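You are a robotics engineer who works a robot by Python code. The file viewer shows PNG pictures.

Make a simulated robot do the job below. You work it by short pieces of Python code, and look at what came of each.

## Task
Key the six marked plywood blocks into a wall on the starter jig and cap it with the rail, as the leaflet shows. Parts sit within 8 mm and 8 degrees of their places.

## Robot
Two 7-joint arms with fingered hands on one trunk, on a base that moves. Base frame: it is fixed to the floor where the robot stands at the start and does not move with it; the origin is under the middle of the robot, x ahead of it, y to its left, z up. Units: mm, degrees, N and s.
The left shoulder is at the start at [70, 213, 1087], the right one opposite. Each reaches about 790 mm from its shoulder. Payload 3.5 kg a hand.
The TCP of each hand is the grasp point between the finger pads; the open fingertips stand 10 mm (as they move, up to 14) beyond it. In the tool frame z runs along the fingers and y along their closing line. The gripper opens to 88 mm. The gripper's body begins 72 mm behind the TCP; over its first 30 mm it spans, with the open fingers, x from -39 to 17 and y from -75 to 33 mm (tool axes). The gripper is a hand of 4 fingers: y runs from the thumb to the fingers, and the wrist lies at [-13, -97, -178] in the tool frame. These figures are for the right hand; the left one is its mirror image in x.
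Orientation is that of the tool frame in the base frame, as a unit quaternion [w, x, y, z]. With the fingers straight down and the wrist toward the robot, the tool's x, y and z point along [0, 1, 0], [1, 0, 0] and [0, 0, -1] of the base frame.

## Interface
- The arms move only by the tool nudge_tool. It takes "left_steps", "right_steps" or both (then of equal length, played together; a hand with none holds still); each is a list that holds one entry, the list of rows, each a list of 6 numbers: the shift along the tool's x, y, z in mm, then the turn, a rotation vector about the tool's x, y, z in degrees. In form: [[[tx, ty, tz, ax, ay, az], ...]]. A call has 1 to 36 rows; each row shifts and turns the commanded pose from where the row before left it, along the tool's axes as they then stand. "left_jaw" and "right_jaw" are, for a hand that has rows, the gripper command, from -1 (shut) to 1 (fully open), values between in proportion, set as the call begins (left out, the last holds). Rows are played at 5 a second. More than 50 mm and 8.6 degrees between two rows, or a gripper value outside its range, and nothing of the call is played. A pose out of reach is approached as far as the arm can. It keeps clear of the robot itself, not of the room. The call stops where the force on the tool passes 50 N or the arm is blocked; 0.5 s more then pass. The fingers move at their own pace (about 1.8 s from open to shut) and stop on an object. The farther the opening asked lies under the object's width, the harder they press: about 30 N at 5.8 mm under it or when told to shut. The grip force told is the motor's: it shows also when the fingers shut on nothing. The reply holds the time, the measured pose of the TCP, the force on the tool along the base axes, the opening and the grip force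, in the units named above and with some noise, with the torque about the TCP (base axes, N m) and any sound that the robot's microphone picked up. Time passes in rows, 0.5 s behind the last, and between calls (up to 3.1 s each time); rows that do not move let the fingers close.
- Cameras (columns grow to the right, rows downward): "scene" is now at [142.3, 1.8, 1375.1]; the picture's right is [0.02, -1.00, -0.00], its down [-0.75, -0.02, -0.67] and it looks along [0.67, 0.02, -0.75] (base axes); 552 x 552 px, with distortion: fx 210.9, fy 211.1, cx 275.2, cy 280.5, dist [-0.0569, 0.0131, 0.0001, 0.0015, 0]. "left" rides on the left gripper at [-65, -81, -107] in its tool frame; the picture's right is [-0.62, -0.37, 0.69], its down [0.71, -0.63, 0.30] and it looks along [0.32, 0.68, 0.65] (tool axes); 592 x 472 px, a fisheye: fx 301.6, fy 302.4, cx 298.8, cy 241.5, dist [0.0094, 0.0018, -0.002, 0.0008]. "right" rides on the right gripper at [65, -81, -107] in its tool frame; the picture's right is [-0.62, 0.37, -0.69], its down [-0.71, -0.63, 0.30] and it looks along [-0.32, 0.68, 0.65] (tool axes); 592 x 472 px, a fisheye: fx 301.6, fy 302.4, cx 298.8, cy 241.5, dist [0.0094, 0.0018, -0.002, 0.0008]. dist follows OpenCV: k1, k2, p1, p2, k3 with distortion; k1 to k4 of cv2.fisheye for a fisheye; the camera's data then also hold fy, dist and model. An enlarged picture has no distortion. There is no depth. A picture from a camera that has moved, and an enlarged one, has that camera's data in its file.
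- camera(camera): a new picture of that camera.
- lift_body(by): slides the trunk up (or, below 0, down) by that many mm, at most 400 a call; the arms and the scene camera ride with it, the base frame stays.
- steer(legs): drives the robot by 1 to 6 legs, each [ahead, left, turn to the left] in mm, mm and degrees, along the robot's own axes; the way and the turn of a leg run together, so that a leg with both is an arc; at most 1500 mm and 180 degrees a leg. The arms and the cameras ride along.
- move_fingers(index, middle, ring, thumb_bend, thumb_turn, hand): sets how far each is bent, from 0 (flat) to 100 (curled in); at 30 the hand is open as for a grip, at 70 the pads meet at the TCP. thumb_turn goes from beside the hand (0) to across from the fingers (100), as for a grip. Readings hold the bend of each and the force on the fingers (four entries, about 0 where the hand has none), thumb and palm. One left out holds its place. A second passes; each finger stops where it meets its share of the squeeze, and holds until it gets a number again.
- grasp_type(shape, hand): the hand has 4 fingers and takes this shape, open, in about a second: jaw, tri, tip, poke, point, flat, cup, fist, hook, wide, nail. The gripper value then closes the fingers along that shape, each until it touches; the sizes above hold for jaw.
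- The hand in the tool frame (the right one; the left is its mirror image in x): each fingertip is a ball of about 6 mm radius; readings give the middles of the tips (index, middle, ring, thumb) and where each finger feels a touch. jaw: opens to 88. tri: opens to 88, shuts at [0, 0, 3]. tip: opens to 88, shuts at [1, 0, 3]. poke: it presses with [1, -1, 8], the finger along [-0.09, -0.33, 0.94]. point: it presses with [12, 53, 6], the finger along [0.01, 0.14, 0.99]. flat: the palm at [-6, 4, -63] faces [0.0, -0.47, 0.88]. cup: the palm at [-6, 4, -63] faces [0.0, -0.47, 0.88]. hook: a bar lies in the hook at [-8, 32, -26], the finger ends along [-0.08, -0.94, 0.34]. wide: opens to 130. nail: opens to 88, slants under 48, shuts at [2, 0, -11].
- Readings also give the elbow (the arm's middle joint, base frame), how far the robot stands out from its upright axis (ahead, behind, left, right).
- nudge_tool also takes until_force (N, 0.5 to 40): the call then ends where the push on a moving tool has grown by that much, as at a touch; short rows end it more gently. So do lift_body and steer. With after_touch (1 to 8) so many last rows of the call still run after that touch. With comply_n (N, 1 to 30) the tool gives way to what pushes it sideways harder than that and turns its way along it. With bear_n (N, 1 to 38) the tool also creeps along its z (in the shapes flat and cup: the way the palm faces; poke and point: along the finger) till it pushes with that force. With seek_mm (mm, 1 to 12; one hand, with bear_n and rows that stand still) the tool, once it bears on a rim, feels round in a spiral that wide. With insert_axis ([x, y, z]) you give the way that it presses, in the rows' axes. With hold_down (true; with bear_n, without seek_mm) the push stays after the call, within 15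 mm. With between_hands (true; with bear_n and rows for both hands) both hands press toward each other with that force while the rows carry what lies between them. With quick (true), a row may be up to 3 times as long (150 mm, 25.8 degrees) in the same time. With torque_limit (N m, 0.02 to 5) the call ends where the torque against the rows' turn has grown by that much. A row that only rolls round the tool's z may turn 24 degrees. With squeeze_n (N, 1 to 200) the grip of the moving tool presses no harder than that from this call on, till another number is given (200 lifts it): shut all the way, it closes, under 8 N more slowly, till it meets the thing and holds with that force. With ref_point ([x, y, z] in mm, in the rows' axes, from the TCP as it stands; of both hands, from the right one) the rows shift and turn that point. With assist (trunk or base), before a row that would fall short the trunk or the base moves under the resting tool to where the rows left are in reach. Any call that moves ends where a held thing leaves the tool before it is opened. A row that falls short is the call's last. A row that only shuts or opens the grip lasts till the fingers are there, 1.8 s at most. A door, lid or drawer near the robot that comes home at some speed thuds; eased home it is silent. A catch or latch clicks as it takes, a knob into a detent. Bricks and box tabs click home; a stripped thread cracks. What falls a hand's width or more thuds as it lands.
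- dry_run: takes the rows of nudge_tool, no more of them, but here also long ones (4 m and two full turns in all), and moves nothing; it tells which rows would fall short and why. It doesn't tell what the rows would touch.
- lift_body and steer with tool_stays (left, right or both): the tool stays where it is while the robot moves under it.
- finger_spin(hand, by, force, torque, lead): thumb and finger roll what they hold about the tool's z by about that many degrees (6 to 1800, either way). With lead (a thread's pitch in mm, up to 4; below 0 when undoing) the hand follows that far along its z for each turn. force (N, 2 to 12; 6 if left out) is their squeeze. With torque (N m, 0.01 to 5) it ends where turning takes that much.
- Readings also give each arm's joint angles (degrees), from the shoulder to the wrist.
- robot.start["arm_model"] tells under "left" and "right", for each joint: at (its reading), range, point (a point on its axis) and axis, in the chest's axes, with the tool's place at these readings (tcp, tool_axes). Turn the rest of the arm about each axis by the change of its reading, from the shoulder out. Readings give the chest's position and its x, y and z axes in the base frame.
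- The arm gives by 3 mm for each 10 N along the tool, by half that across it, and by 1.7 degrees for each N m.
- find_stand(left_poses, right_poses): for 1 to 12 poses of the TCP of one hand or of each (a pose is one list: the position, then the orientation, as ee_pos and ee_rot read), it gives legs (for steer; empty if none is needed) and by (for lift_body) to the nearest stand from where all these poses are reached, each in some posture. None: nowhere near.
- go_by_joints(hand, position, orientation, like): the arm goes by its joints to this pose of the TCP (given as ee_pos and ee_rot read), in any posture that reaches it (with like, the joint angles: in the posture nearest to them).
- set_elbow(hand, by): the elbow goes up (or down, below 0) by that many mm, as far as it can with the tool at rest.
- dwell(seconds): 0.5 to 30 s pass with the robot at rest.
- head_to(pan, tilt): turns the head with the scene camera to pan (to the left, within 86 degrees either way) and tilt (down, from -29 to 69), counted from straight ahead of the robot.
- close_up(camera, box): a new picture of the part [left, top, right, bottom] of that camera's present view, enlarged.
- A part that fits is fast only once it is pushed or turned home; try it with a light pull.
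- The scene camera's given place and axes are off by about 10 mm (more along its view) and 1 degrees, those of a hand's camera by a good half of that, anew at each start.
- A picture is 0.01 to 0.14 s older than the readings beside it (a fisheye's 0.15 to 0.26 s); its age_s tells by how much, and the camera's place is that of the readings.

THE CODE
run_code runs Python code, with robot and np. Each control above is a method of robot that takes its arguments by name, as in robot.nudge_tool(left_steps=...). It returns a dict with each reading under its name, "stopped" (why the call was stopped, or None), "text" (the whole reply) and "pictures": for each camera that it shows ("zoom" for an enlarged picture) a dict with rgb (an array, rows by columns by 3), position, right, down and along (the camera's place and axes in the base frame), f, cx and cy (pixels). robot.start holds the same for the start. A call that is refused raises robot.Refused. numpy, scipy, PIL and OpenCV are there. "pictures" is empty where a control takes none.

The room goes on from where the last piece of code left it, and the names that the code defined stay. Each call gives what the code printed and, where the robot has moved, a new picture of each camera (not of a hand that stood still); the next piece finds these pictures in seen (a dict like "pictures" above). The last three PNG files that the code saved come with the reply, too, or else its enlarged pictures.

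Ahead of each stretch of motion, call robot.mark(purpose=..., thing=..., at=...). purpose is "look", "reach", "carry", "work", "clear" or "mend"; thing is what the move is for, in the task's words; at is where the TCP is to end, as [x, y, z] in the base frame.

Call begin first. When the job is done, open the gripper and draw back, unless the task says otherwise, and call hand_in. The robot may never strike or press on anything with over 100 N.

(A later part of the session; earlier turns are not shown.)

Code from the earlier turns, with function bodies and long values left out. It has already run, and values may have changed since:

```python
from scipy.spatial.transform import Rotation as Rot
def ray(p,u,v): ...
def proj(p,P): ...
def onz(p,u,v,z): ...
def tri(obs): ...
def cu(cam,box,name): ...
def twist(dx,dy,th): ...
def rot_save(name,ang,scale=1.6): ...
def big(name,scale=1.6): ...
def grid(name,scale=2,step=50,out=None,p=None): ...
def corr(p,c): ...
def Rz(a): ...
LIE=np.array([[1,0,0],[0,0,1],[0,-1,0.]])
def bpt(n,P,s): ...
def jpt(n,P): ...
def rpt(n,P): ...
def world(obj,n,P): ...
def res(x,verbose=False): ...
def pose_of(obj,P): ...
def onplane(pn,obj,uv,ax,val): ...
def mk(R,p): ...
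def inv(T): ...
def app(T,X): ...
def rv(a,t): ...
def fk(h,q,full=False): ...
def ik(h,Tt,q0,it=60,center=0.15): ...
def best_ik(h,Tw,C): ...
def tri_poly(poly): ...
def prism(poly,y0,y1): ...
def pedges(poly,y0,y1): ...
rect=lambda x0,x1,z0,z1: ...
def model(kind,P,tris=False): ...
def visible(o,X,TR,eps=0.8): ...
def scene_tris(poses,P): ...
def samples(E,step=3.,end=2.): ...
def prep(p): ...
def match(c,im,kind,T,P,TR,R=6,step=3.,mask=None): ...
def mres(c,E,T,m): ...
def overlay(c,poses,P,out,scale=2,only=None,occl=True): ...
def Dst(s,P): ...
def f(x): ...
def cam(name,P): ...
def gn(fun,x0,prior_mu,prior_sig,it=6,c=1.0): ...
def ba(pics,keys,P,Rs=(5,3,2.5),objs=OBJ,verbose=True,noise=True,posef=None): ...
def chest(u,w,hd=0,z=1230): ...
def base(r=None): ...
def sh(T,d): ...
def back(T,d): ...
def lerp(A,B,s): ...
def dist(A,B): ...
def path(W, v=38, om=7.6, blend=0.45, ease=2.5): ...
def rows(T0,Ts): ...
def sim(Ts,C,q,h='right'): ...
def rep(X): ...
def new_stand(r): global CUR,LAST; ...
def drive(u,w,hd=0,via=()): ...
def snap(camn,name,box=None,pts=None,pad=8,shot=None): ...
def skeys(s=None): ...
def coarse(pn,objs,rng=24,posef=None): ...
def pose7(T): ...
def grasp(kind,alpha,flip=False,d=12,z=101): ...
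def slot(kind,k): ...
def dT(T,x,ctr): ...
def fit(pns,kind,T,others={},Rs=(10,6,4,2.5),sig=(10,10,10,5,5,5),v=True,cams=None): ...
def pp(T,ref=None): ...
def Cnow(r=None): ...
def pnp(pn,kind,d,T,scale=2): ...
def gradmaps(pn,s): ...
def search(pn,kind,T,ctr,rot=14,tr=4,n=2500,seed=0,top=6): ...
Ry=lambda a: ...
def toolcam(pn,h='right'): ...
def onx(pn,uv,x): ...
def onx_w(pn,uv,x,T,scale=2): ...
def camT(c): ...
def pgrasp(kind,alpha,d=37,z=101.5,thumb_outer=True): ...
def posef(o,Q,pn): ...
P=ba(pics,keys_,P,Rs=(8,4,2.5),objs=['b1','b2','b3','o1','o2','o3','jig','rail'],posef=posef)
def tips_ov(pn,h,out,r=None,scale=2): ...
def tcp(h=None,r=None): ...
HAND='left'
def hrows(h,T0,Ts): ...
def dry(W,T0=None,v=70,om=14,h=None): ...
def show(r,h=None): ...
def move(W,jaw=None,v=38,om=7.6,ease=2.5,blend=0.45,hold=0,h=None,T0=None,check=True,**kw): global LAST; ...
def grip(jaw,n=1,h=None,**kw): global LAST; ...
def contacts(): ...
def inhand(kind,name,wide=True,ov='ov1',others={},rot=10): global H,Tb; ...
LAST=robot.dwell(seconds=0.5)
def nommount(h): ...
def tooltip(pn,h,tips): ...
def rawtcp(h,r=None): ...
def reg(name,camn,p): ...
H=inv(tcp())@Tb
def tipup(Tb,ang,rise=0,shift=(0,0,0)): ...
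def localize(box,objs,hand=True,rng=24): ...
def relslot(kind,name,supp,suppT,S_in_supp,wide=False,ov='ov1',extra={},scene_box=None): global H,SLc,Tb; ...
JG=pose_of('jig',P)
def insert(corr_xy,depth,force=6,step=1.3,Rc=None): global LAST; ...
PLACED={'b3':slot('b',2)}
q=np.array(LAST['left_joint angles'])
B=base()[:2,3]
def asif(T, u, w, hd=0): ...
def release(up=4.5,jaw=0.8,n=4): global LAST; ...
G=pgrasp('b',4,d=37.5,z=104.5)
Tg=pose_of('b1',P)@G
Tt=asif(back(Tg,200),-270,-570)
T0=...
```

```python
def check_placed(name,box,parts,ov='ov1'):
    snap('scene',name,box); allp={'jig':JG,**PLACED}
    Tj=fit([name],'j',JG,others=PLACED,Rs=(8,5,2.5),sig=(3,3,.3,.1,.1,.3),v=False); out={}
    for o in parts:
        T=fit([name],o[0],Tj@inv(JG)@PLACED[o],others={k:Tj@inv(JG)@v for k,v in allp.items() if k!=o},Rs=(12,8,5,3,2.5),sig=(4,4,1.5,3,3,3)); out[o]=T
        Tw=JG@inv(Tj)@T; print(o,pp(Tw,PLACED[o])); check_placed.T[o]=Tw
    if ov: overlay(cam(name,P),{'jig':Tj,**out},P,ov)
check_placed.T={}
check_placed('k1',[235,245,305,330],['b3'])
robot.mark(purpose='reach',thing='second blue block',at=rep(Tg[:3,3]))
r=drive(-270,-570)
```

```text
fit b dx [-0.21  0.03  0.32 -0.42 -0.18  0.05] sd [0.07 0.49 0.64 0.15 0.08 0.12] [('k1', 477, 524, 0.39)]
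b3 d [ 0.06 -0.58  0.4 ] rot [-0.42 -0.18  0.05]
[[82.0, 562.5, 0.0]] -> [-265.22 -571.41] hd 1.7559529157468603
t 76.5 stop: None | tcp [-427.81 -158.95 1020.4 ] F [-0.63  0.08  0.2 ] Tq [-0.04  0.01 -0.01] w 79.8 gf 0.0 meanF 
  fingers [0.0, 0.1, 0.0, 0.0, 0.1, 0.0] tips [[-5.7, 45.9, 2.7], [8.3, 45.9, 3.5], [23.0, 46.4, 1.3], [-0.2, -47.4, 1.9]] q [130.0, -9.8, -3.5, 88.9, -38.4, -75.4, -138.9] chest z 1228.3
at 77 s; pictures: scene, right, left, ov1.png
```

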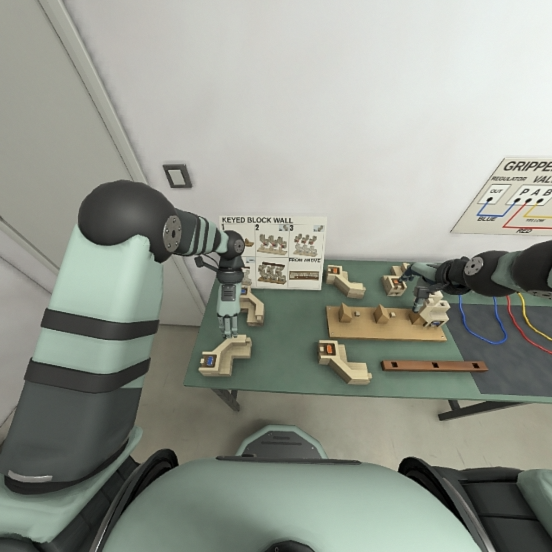

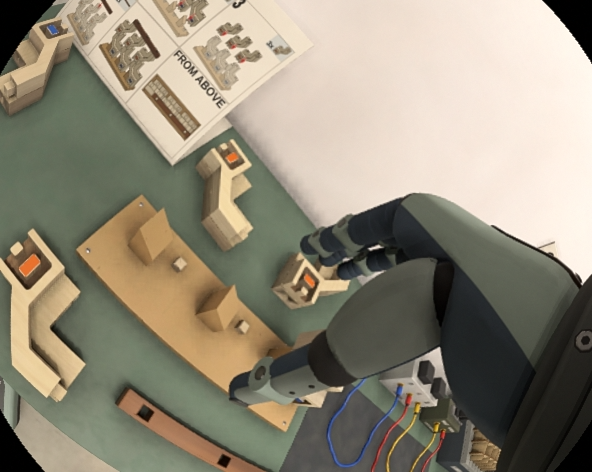

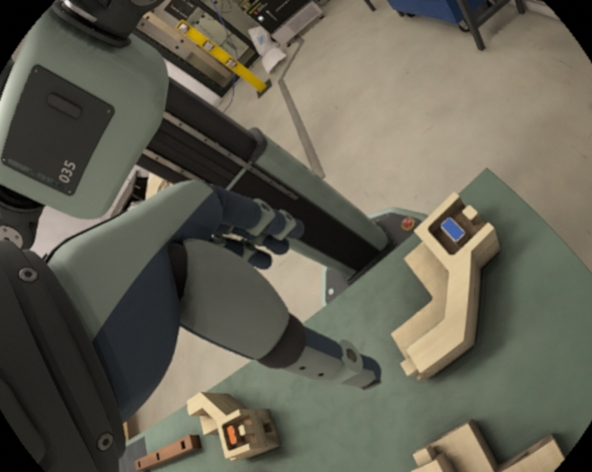

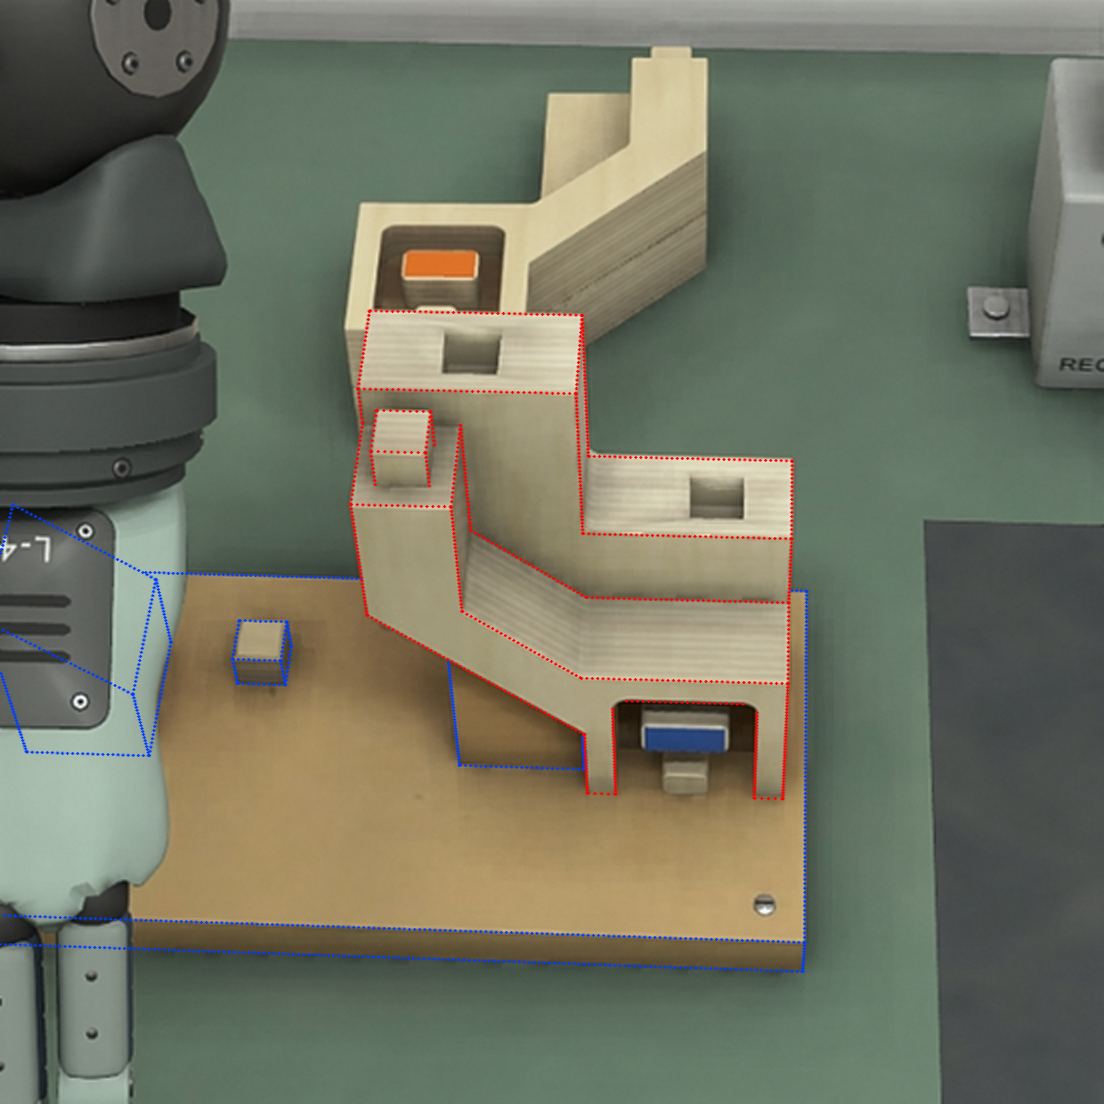

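```python
def locate(obj,name,T=None,others={}):
    T=pose_of(obj,P) if T is None else T
    snap(HAND,name); Tn=fit([name],obj[0],T,others=others,Rs=(12,8,5,3,2.5),sig=(5,5,3,.5,.5,2)); print(obj,pp(Tn,T)); return Tn
localize([190,260,400,395],['jig','b1','o1','o2'])
Tb=locate('b1','l21'); Tg=Tb@G
r=move([back(Tg,130),back(Tg,55)],v=30,hold=1)
Tb=locate('b1','l22',Tb); Tg=Tb@G; print('goal in tool',(inv(tcp())@Tg)[:3,3])
overlay(cam('l22',P),{'b':Tb},P,'ov1')
```

```text
coarse 0.0 2.0 0
cL6 ['jig 0.13(502)', 'b1 0.13(341)', 'o1 0.11(306)', 'o2 0.13(300)']
hL6 ['b1 0.17(170)', 'o1 0.18(182)']
[1.16, -4.69, -0.04] [-264.83 -569.53]
fit b dx [-0.03  0.15  0.3  -0.17  0.08  0.08] sd [0.09 0.14 0.39 0.17 0.2  0.1 ] [('l21', 428, 468, 0.11)]
b1 d [0.02 0.02 0.54] rot [-0.17  0.08  0.08]
t 78.3 stop: None | tcp [-431.48 -151.18  875.2 ] F [1.   0.09 0.8 ] Tq [-0.04  0.02 -0.01] w 79.8 gf 0.0 meanF 
  fingers [0.1, 0.1, 0.0, 0.0, 0.0, 0.1] tips [[-5.7, 45.9, 2.7], [8.3, 45.9, 3.5], [23.0, 46.4, 1.3], [-0.2, -47.4, 1.9]] q [107.1, -14.1, -10.4, 77.3, -35.2, -63.6, -144.6] chest z 1227.6
  rows 8 err to goal [-1.13  1.56 -1.62] 0.35
fit b dx [ 0.55  1.55  0.62  0.35 -0.02  0.05] sd [0.08 0.15 0.23 0.11 0.13 0.11] [('l22', 336, 459, 0.16)]
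b1 d [0.59 1.51 0.34] rot [ 0.35 -0.02  0.05]
goal in tool [ 1.54  0.2  52.5 ]
at 78 s; pictures: scene, left, ov1.png
```

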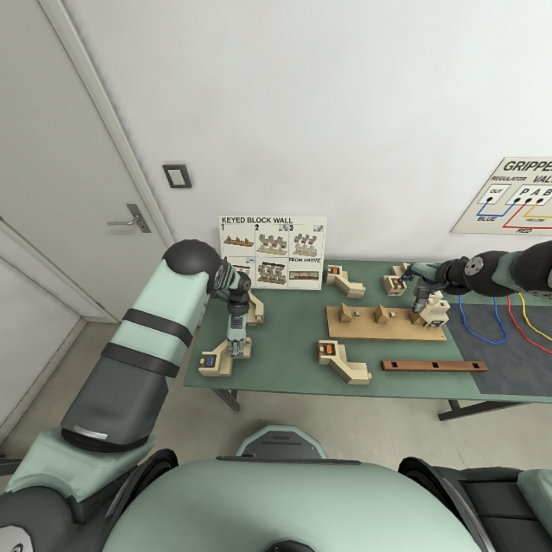

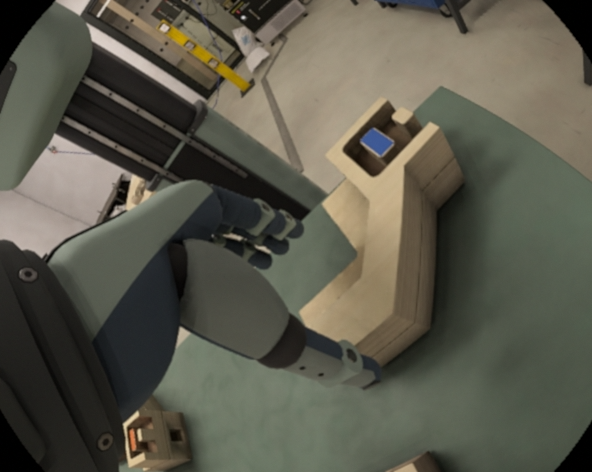

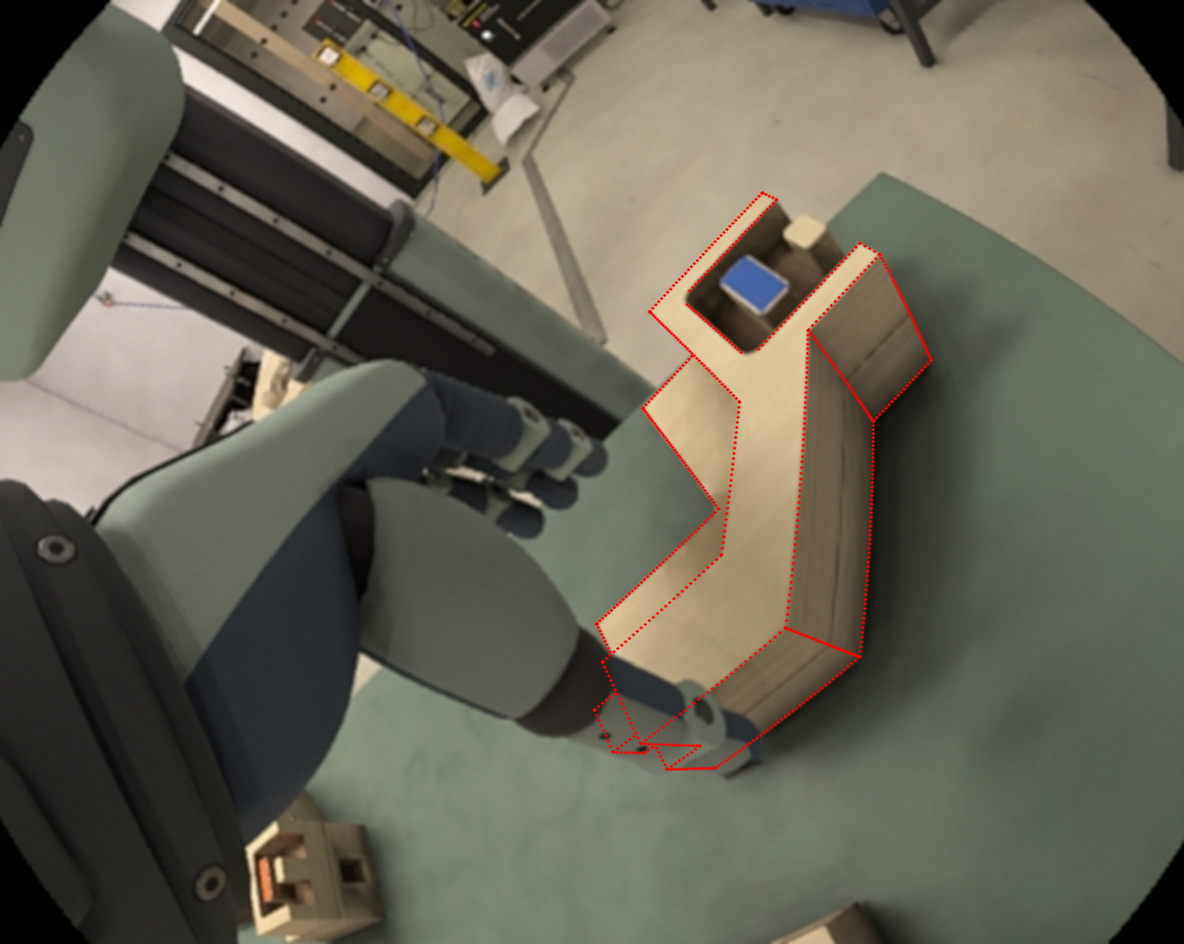

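```python
def take(kind,name,lift=15):
    global H,Tb
    Tg=Tb@G; r=move([back(Tg,30),Tg],v=12)
    if not(r and not r['stopped'] and dist(tcp(),Tg)[0]<3.5 and np.linalg.norm(r[HAND+'_force'])<3.5 and max(r[HAND+'_finger forces'])<1): print('CHECK'); return False
    grip(-1,n=4); H=inv(tcp())@Tb; inhand(kind,name,wide=False,ov=None)
    f=LAST[HAND+'_finger forces']
    if f[4]<20 or min(f[:2])<3: print('CHECK grip'); return False
    return True
if take('b','l23'):
    robot.mark(purpose='carry',thing='second blue block',at=rep((slot('b',1)@inv(H))[:3,3]))
    T0=tcp(); move([sh(T0,[0,0,17])],v=6,hold=1); inhand('b','l24',rot=5)
    print([ (n,app(Tb,bpt(n,P,1)).round(1)) for n in('T0','T1','T6')])
```

```text
t 80.0 stop: None | tcp [-432.71 -153.76  824.1 ] F [-0.9  -0.07  0.8 ] Tq [-0.01 -0.02  0.02] w 79.8 gf 0.0 meanF 
  fingers [0.0, 0.0, 0.0, 0.0, 0.1, 0.1] tips [[-5.7, 45.9, 2.7], [8.3, 45.9, 3.5], [23.0, 46.4, 1.3], [-0.2, -47.4, 1.9]] q [97.9, -13.4, -11.5, 69.9, -33.3, -62.0, -145.1] chest z 1227.6
  rows 7 err to goal [ 1.01 -2.31  1.38] 0.25
t 82.1 stop: None | tcp [-432.79 -150.72  824.5 ] F [0.89 0.68 0.2 ] Tq [ 0.04 -0.01 -0.06] w 47.3 gf 30.3 meanF [-0.07  0.12  0.05]
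  fingers [15.2, 9.6, 3.7, 0.0, 29.3, 0.1] tips [[-4.5, 34.1, 3.8], [9.9, 33.5, 3.0], [22.1, 34.9, 0.8], [0.3, -32.4, 3.1]] q [98.0, -13.5, -11.6, 70.0, -33.4, -61.9, -145.3] chest z 1227.6
   ['left_touch: [[-5.0, 31.0, 3.5], [9.7, 31.1, 3.3], [23.7, 31.2, 0.7], [-0.2, -28.3, 2.6]]']
fit b dx [ 0.39  0.69  1.56 -0.09  0.25 -0.22] sd [0.07 0.1  0.12 0.08 0.1  0.1 ] [('l23', 351, 439, 0.21)]
in-hand turn [-0.06 -0.25  0.22] | block p [-534.85 -215.62  832.67] rot [-70.68  67.58 -67.1 ]
contacts [[-29.1, 10.9, 99.8], [-29.0, 11.7, 114.5], [-28.9, 10.1, 128.7], [-88.4, 10.3, 104.6]]
tips [[-26.0, 11.2, 100.3], [-26.6, 11.4, 114.7], [-25.2, 10.1, 127.1], [-92.5, 10.8, 105.1]]
t 83.6 stop: None | tcp [-432.32 -151.55  840.8 ] F [ 0.81  0.56 -3.4 ] Tq [ 0.13 -0.13 -0.01] w 46.5 gf 30.0 meanF 
  fingers [16.2, 9.6, 3.5, 0.0, 29.2, 0.0] tips [[-4.5, 34.1, 3.8], [9.9, 33.5, 3.0], [22.8, 33.6, -0.5], [-1.4, -31.6, 3.1]] q [101.2, -13.8, -11.5, 72.9, -34.5, -62.0, -144.9] chest z 1227.6
   ['left_touch: [[-5.8, 30.8, 3.4], [9.2, 31.9, 3.0], [23.5, 30.3, -0.7], [-1.0, -28.7, 2.4]]']
  rows 6 err to goal [ 0.46 -0.83 -0.7 ] 0.34
fit b dx [-0.16 -0.1   0.16  0.29  0.13  0.01] sd [0.07 0.1  0.12 0.08 0.1  0.1 ] [('l24', 380, 470, 0.23)]
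in-hand turn [ 0.57  6.99 -1.05] | block p [-533.63 -218.27  834.22] rot [-65.23  61.9  -68.79]
contacts [[-29.0, 8.9, 98.7], [-27.6, 11.4, 113.5], [-29.0, 10.5, 128.3], [-88.4, 9.5, 104.6]]
tips [[-25.7, 9.5, 99.9], [-26.0, 11.5, 114.2], [-25.7, 10.5, 127.5], [-91.3, 10.2, 104.1]]
[('T0', array([-532.2, -187.9,  805.4])), ('T1', array([-528.1, -247.3,  804.5])), ('T6', array([-388.2, -118.2,  824.3]))]
at 84 s; pictures: scene, left, ov1.png
```

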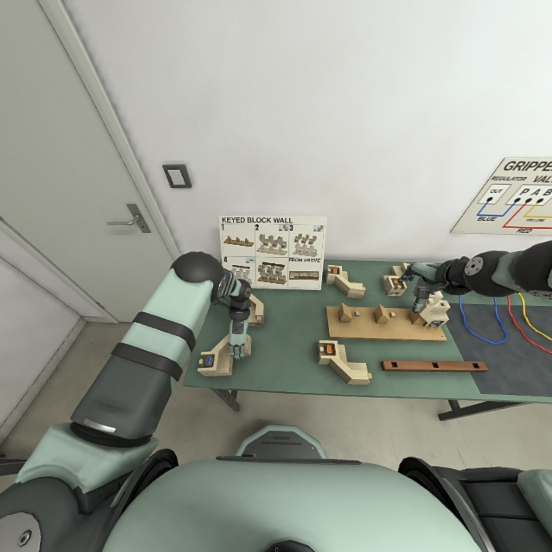

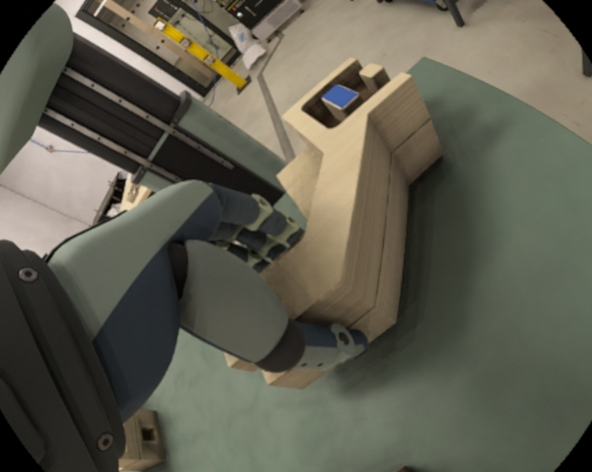

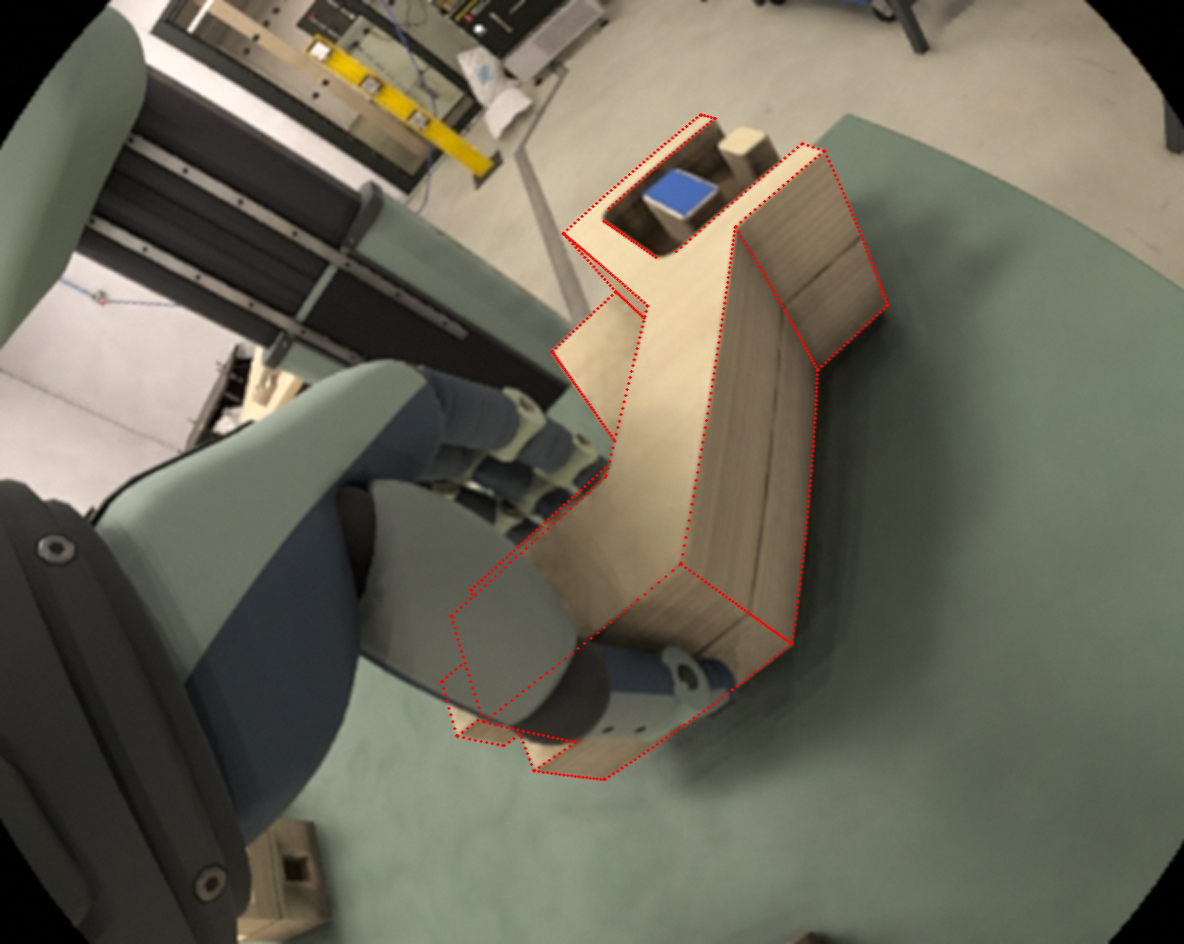

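```python
def bpose(yaw,pitch,xy,clear,kind='b'):
    R=Rz(yaw)@Rot.from_euler('x',pitch,degrees=True).as_matrix()@LIE; T=mk(R,[0,0,0]); Tt=T@inv(H)
    z0=app(T,model(kind,P).reshape(-1,3))[:,2].min()
    return sh(Tt,[xy[0]-Tt[0,3],xy[1]-Tt[1,3],P['T']+clear-z0])
def sweep(W,kind,obst,v=30,om=7):
    # least clearance of the carried block, camera and wrist to boxes round the other parts
    E=model(kind,P); I,S=samples(E,8.,0.1); Xo=E[I,0]*(1-S[:,None])+E[I,1]*S[:,None]; sg=-1 if HAND=='left' else 1
    from scipy.spatial import cKDTree
    out={}
    for o,T in obst.items():
        TR=app(T,model(o[0],P,True)); rng=np.random.default_rng(0); a=np.linalg.norm(np.cross(TR[:,1]-TR[:,0],TR[:,2]-TR[:,0]),axis=1); i=rng.choice(len(TR),12000,p=a/a.sum()); w=rng.dirichlet([1,1,1],12000)
        kd=cKDTree((TR[i]*w[:,:,None]).sum(1)); m=[999,999,999]
        for Tt in path([tcp()]+W,v=v/2,om=om/2):
            m[0]=min(m[0],kd.query(app(Tt@H,Xo))[0].min()); m[1]=min(m[1],kd.query(app(Tt,[[sg*65,-92,-117]]))[0].min()-28)
            m[2]=min(m[2],(kd.query(app(Tt,[[-sg*13,-97,-178],[-sg*13,-60,-128],[-sg*10,-25,-85],[-sg*10,15,-68]]))[0]-[48,45,30,22]).min())
        out[o]=np.round(m).tolist()
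    return out
W=[bpose(-50,20,(-385,-135),12),bpose(-5,45,(-335,-95),16),bpose(0,70,(-340,-30),70),bpose(0,90,(-345,40),118)]
print([w[:3,3] for w in W]); print(dry(W,v=30,om=7)); print(sweep(W,'b',{o:pose_of(o,P) for o in('b2','o1','jig')}))
```

```text
[array([-385.  , -135.  ,  869.49]), array([-335.  ,  -95.  ,  906.82]), array([-340.  ,  -30.  ,  977.19]), array([-345.  ,   40.  , 1023.89])]
20 rows: every row is in reach
{'b2': [26.0, 115.0, 80.0], 'o1': [93.0, 275.0, 184.0], 'jig': [140.0, 338.0, 248.0]}
at 84 s; pictures: scene
```

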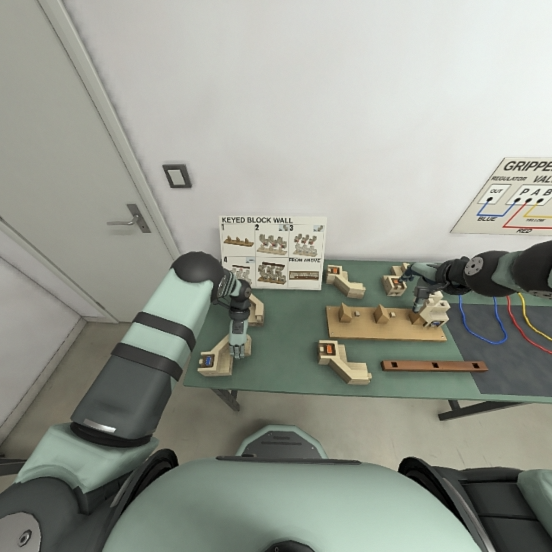

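```python
r=move(W,v=24,om=6,hold=1)
inhand('b','l25',rot=5,ov=None)
ok=np.degrees(Rot.from_matrix(Tb[:3,:3]).magnitude())<10 and LAST['left_gripper_force']>20
print(app(Tb,model('b',P).reshape(-1,3)).min(0))
if ok:
    r=drive(120,-640); inhand('b','l26',rot=4)
```

```text
t 89.2 stop: None | tcp [-345.64   40.99 1024.7 ] F [ 1.02  0.5  -2.6 ] Tq [ 0.01  0.05 -0.01] w 45.2 gf 29.9 meanF 
  fingers [15.6, 10.6, 4.3, 0.1, 30.3, 0.0] tips [[-4.8, 33.9, 2.7], [8.8, 34.1, 3.1], [23.3, 33.4, 0.9], [-0.1, -31.9, 3.3]] q [110.4, 15.6, 13.3, 101.0, -54.1, 34.0, -156.0] chest z 1226.2
   ['left_touch: [[-5.1, 31.8, 2.7], [9.8, 31.1, 3.5], [22.9, 30.4, 0.7], [0.4, -29.5, 2.5]]']
  rows 26 err to goal [-0.64  0.99  0.81] 0.6
fit b dx [-0.1  -0.27  0.06  0.06  0.15  0.19] sd [0.09 0.12 0.08 0.11 0.1  0.08] [('l25', 372, 468, 0.22)]
in-hand turn [-0.31 -1.67  0.9 ] | block p [-286.78   29.39  918.95] rot [-2.2   0.63 -0.63]
contacts [[-28.3, 8.6, 100.0], [-29.0, 11.8, 114.5], [-29.7, 11.2, 127.9], [-89.6, 9.5, 105.5]]
tips [[-26.2, 8.7, 100.2], [-26.0, 11.3, 113.6], [-26.7, 11.4, 128.3], [-92.0, 10.2, 104.9]]
[-375.82   -0.38  917.49]
[[-76.5, -383.7, -1.8]] -> [ 128.36 -639.4 ] hd -0.008587172295506207
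t 92.3 stop: None | tcp [  72.07  -27.72 1023.6 ] F [-0.27  0.86 -3.3 ] Tq [ 0.    0.09 -0.04] w 45.2 gf 30.3 meanF 
  fingers [16.2, 9.8, 4.3, 0.0, 30.0, 0.0] tips [[-4.8, 33.9, 2.7], [8.3, 33.3, 3.2], [23.3, 35.3, 0.5], [-0.1, -31.9, 3.3]] q [110.3, 15.6, 13.3, 101.0, -54.0, 34.1, -156.0] chest z 1227.4
   ['left_touch: [[-4.5, 29.7, 2.8], [7.9, 31.1, 3.0], [22.9, 31.2, 1.0], [0.2, -30.0, 2.8]]']
fit b dx [-0.35 -0.53  0.09  0.12 -0.16 -0.37] sd [0.1  0.12 0.08 0.11 0.11 0.08] [('l26', 375, 468, 0.24)]
in-hand turn [ 0.   -0.27  0.08] | block p [130.1  -41.65 917.47] rot [-2.4   0.91 -2.51]
contacts [[-30.5, 8.9, 100.7], [-29.1, 11.0, 113.0], [-29.0, 11.4, 128.1], [-90.2, 9.8, 105.4]]
tips [[-26.3, 8.7, 100.5], [-26.9, 11.3, 113.3], [-24.9, 10.9, 128.6], [-92.1, 10.2, 105.0]]
at 92 s; pictures: scene, right, left, ov1.png
```

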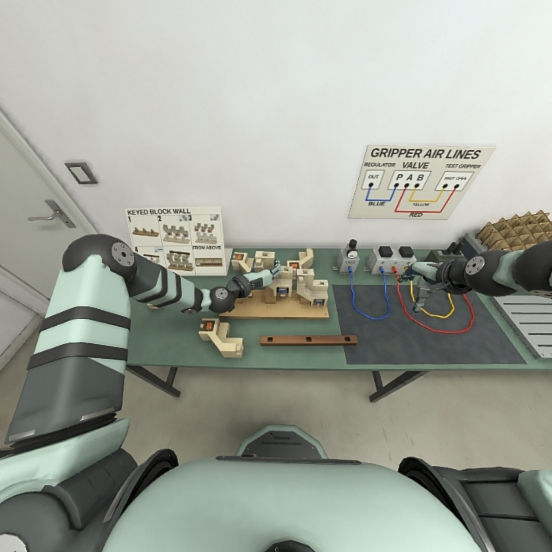

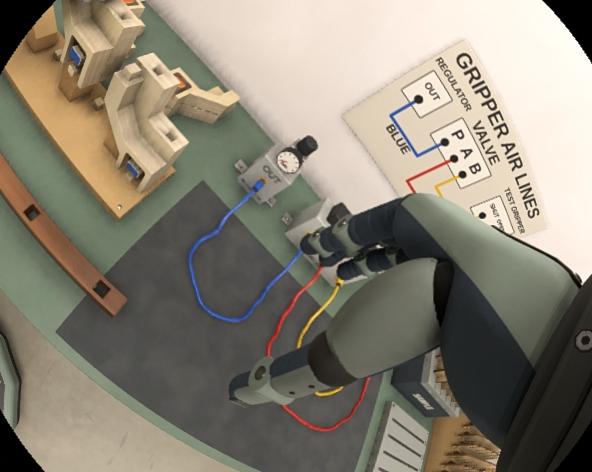

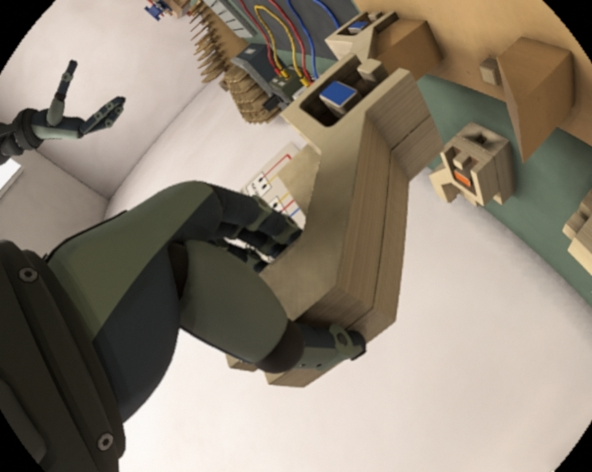

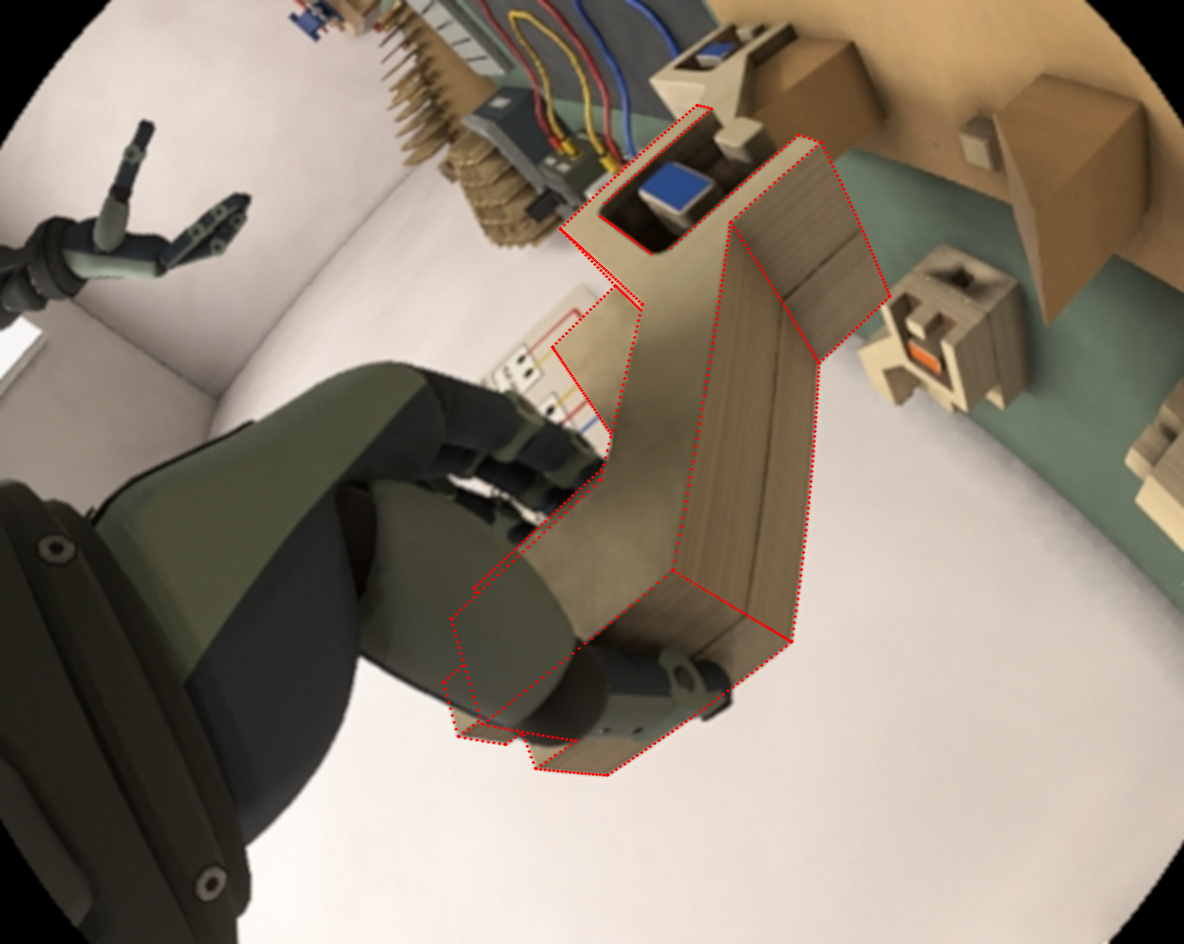

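```python
localize([195,245,365,365],['jig','rail','o1'])
SL_=slot('b',1); A=sh(SL_,[1.2,0,37])@inv(H); Af=SL_@inv(H)
obs={o:pose_of(o,P) for o in('o1','rail')}; obs.update(PLACED)
print(sweep([sh(A,[0,0,45]),A,Af],'b',{**obs,'jig':JG}), dry([sh(A,[0,0,45]),A,Af]))
r=move([sh(A,[0,0,45]),A],v=18,om=4,hold=1)
relslot('b','l27','jig',JG,inv(JG)@SL_,scene_box=[250,245,335,330],extra=PLACED)
```

```text
coarse 0.0 0.0 0
cL7 ['jig 0.17(506)', 'rail 0.05(324)', 'o1 0.15(357)']
hL7 ['jig 0.20(141)']
[0.76, -5.43, -0.02] [ 128.   -639.88]
{'o1': [161.0, 42.0, 64.0], 'rail': [129.0, 70.0, 100.0], 'b3': [14.0, 188.0, 73.0], 'jig': [0.0, 44.0, 53.0]} 2 rows: every row is in reach
t 94.6 stop: None | tcp [ 76.32  -9.16 961.6 ] F [-0.94 -0.39 -3.8 ] Tq [0.   0.09 0.04] w 45.2 gf 30.4 meanF 
  fingers [16.1, 9.8, 4.3, 0.1, 30.2, 0.0] tips [[-4.8, 33.9, 2.7], [8.3, 33.3, 3.2], [23.3, 35.3, 0.5], [-0.1, -31.9, 3.3]] q [95.9, 11.7, 14.6, 86.1, -57.5, 37.2, -157.0] chest z 1227.0
   ['left_touch: [[-5.6, 31.4, 2.4], [8.3, 30.1, 3.2], [22.9, 31.4, 1.1], [0.6, -28.8, 2.2]]']
  rows 7 err to goal [ 0.17 -1.07  1.75] 0.2
fit b dx [-0.05  0.03  0.39 -0.44  0.21 -0.05] sd [0.09 0.12 0.08 0.11 0.1  0.08] [('l27', 363, 454, 0.3)]
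fit j dx [-1.6  -1.07  2.18 -0.08  0.24 -0.02] sd [0.24 0.22 0.16 0.14 0.07 0.09] [('l27', 238, 276, 0.15)]
HAND: in-hand turn [-0.02 -0.44  0.22] | mortise off [ 2.2  -0.8  36.62] rot [-0.35  0.14 -0.14]
contacts [[-28.8, 8.2, 99.5], [-30.1, 11.1, 113.1], [-28.9, 11.2, 127.8], [-89.0, 9.0, 105.4]]
tips [[-26.3, 8.6, 100.2], [-26.9, 11.1, 113.1], [-25.0, 10.6, 128.3], [-92.1, 10.0, 104.5]]
fit j dx [-0.69 -0.3  -0.03  0.   -0.07  0.04] sd [0.08 0.33 0.54 0.13 0.12 0.08] [('l27s', 431, 506, 0.21)]
fit b dx [ 0.13 -0.2   0.3  -0.04  0.05  0.27] sd [0.04 0.24 0.27 0.12 0.06 0.13] [('l27s', 392, 524, 0.36)]
SCENE: mortise off [ 2.16 -0.88 36.87] rot [-0.39  0.19  0.14]
at 95 s; pictures: scene, left, ov1.png, ov2.png
```

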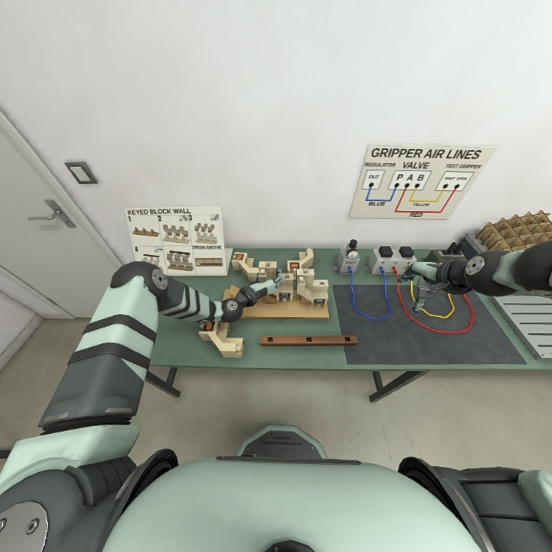

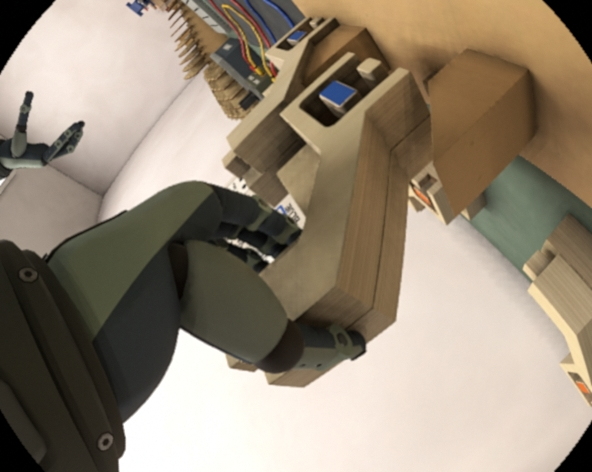

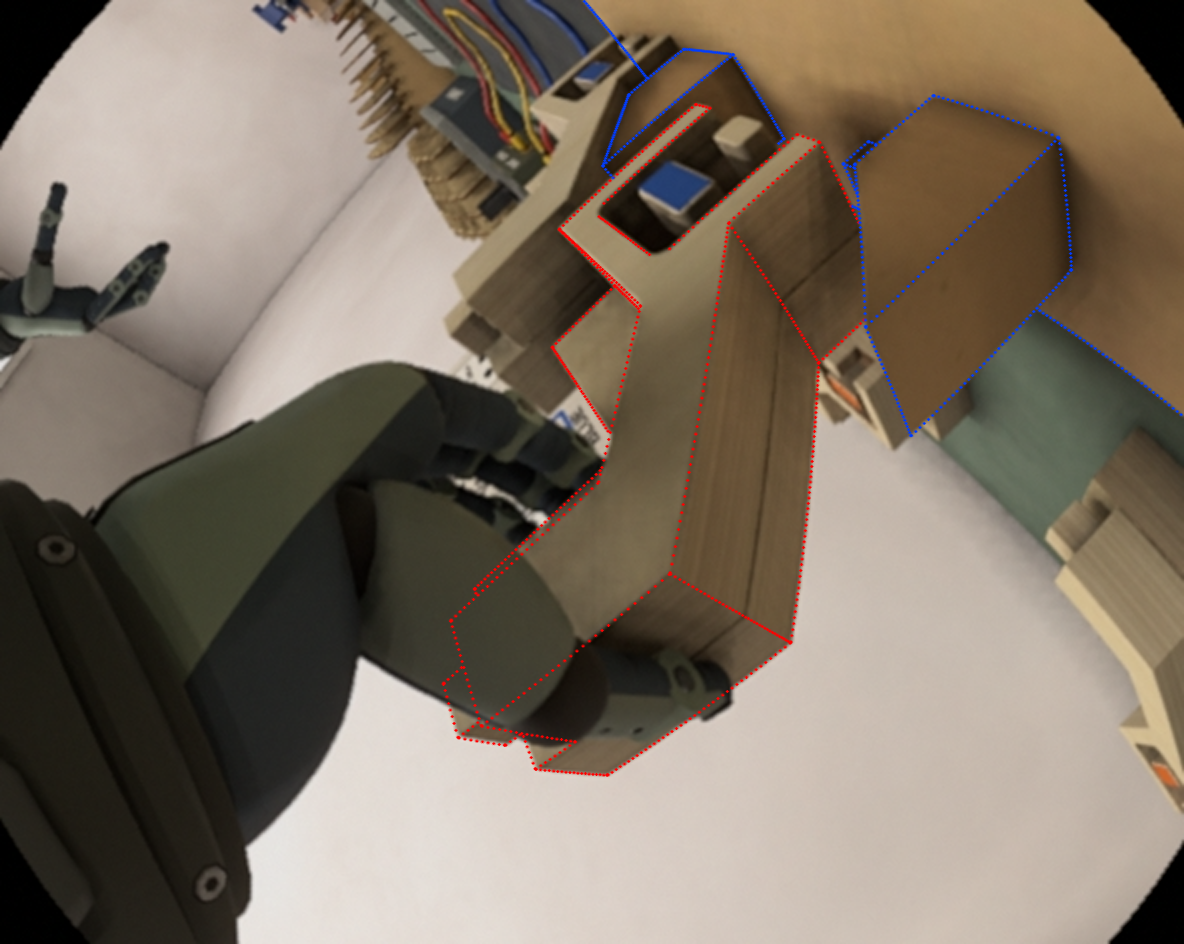

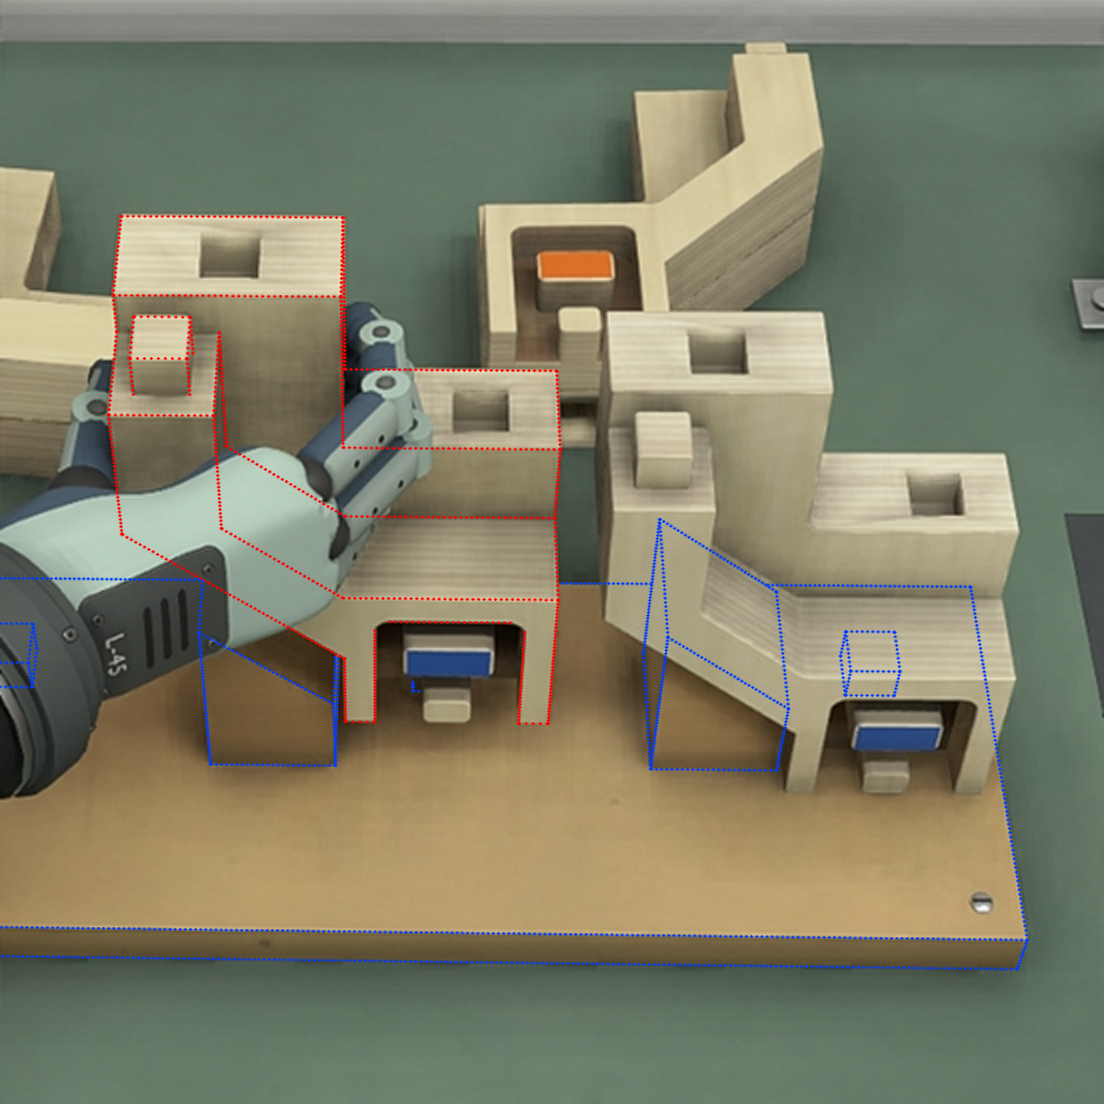

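```python
def seat(off,rot=(0,0,0),over=3.5,force=8,fast_to=16,step=1.5):
    global LAST
    T0=tcp(); piv=app(Tb,[0,15,0]); h=off[2]; zs=[]; z=h
    while z>fast_to+2: z=max(fast_to,z-(2.5 if not zs else 4.5)); zs.append(z)
    while z>-over: z=max(-over,z-(step if z>1 else 1.0)); zs.append(z)
    Ts=[]
    for i,z in enumerate(zs):
        f=min(1,(i+1)/3); Ts.append(sh(dT(T0,np.r_[0,0,0,-np.array(rot)*f],piv),[-off[0]*f,-off[1]*f,z-h]))
    LAST=robot.nudge_tool(**{HAND+'_steps':[hrows(HAND,T0,Ts)+[[0.]*6]*2]},until_force=force); show(LAST); print('  moved',tcp()[:3,3]-T0[:3,3])
robot.mark(purpose='work',thing='second blue block',at=rep((SL_@inv(H))[:3,3]))
seat((2.0,-0.85,36.7),(-0.35,0.15,0),over=4.5,force=9)
relslot('b','l28','jig',JG,inv(JG)@SL_,scene_box=[250,245,335,330],extra=PLACED,ov=None)
```

```text
t 99.3 stop: None | tcp [ 73.38  -8.71 922.7 ] F [ 0.51 -0.51  4.9 ] Tq [0.02 0.01 0.05] w 45.2 gf 30.2 meanF [ 0.54 -0.82  4.9 ]
  fingers [16.1, 10.1, 4.4, 0.1, 30.5, 0.0] tips [[-4.8, 33.9, 2.7], [10.0, 34.3, 2.8], [23.8, 35.2, -0.7], [-0.1, -31.9, 3.3]] q [87.9, 10.4, 14.0, 77.3, -60.1, 36.7, -156.6] chest z 1227.0
   ['left_touch: [[-5.3, 30.4, 3.1], [10.4, 31.1, 2.8], [23.2, 30.8, 0.6], [-0.2, -28.8, 2.2]]']
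  moved [ -2.94   0.45 -38.9 ]
fit b dx [-0.14 -0.27  0.79 -0.3  -0.05 -0.1 ] sd [0.1  0.12 0.08 0.11 0.11 0.08] [('l28', 330, 397, 0.33)]
fit j dx [-1.98 -1.65  0.88 -0.27  0.1   0.06] sd [0.16 0.18 0.12 0.15 0.07 0.08] [('l28', 257, 309, 0.23)]
HAND: in-hand turn [-0.11 -0.3  -0.04] | mortise off [1.04 0.47 0.5 ] rot [ 0.01 -0.46 -0.2 ]
contacts [[-29.7, 9.2, 98.9], [-29.0, 11.1, 114.5], [-29.4, 10.8, 127.5], [-88.9, 9.0, 103.9]]
tips [[-26.2, 8.8, 99.5], [-25.8, 11.1, 114.1], [-25.0, 9.6, 128.3], [-92.0, 10.1, 103.9]]
fit j dx [-0.23  0.98 -1.99  0.12 -0.16 -0.  ] sd [0.17 0.52 0.82 0.13 0.14 0.09] [('l28s', 370, 435, 0.16)]
fit b dx [-0.63  0.16  0.4  -0.76  0.09  0.15] sd [0.05 0.24 0.28 0.14 0.06 0.14] [('l28s', 411, 524, 0.35)]
SCENE: mortise off [ 0.21 -0.42  0.57] rot [-0.74 -0.37 -0.05]
at 99 s; pictures: scene, left, ov2.png
```

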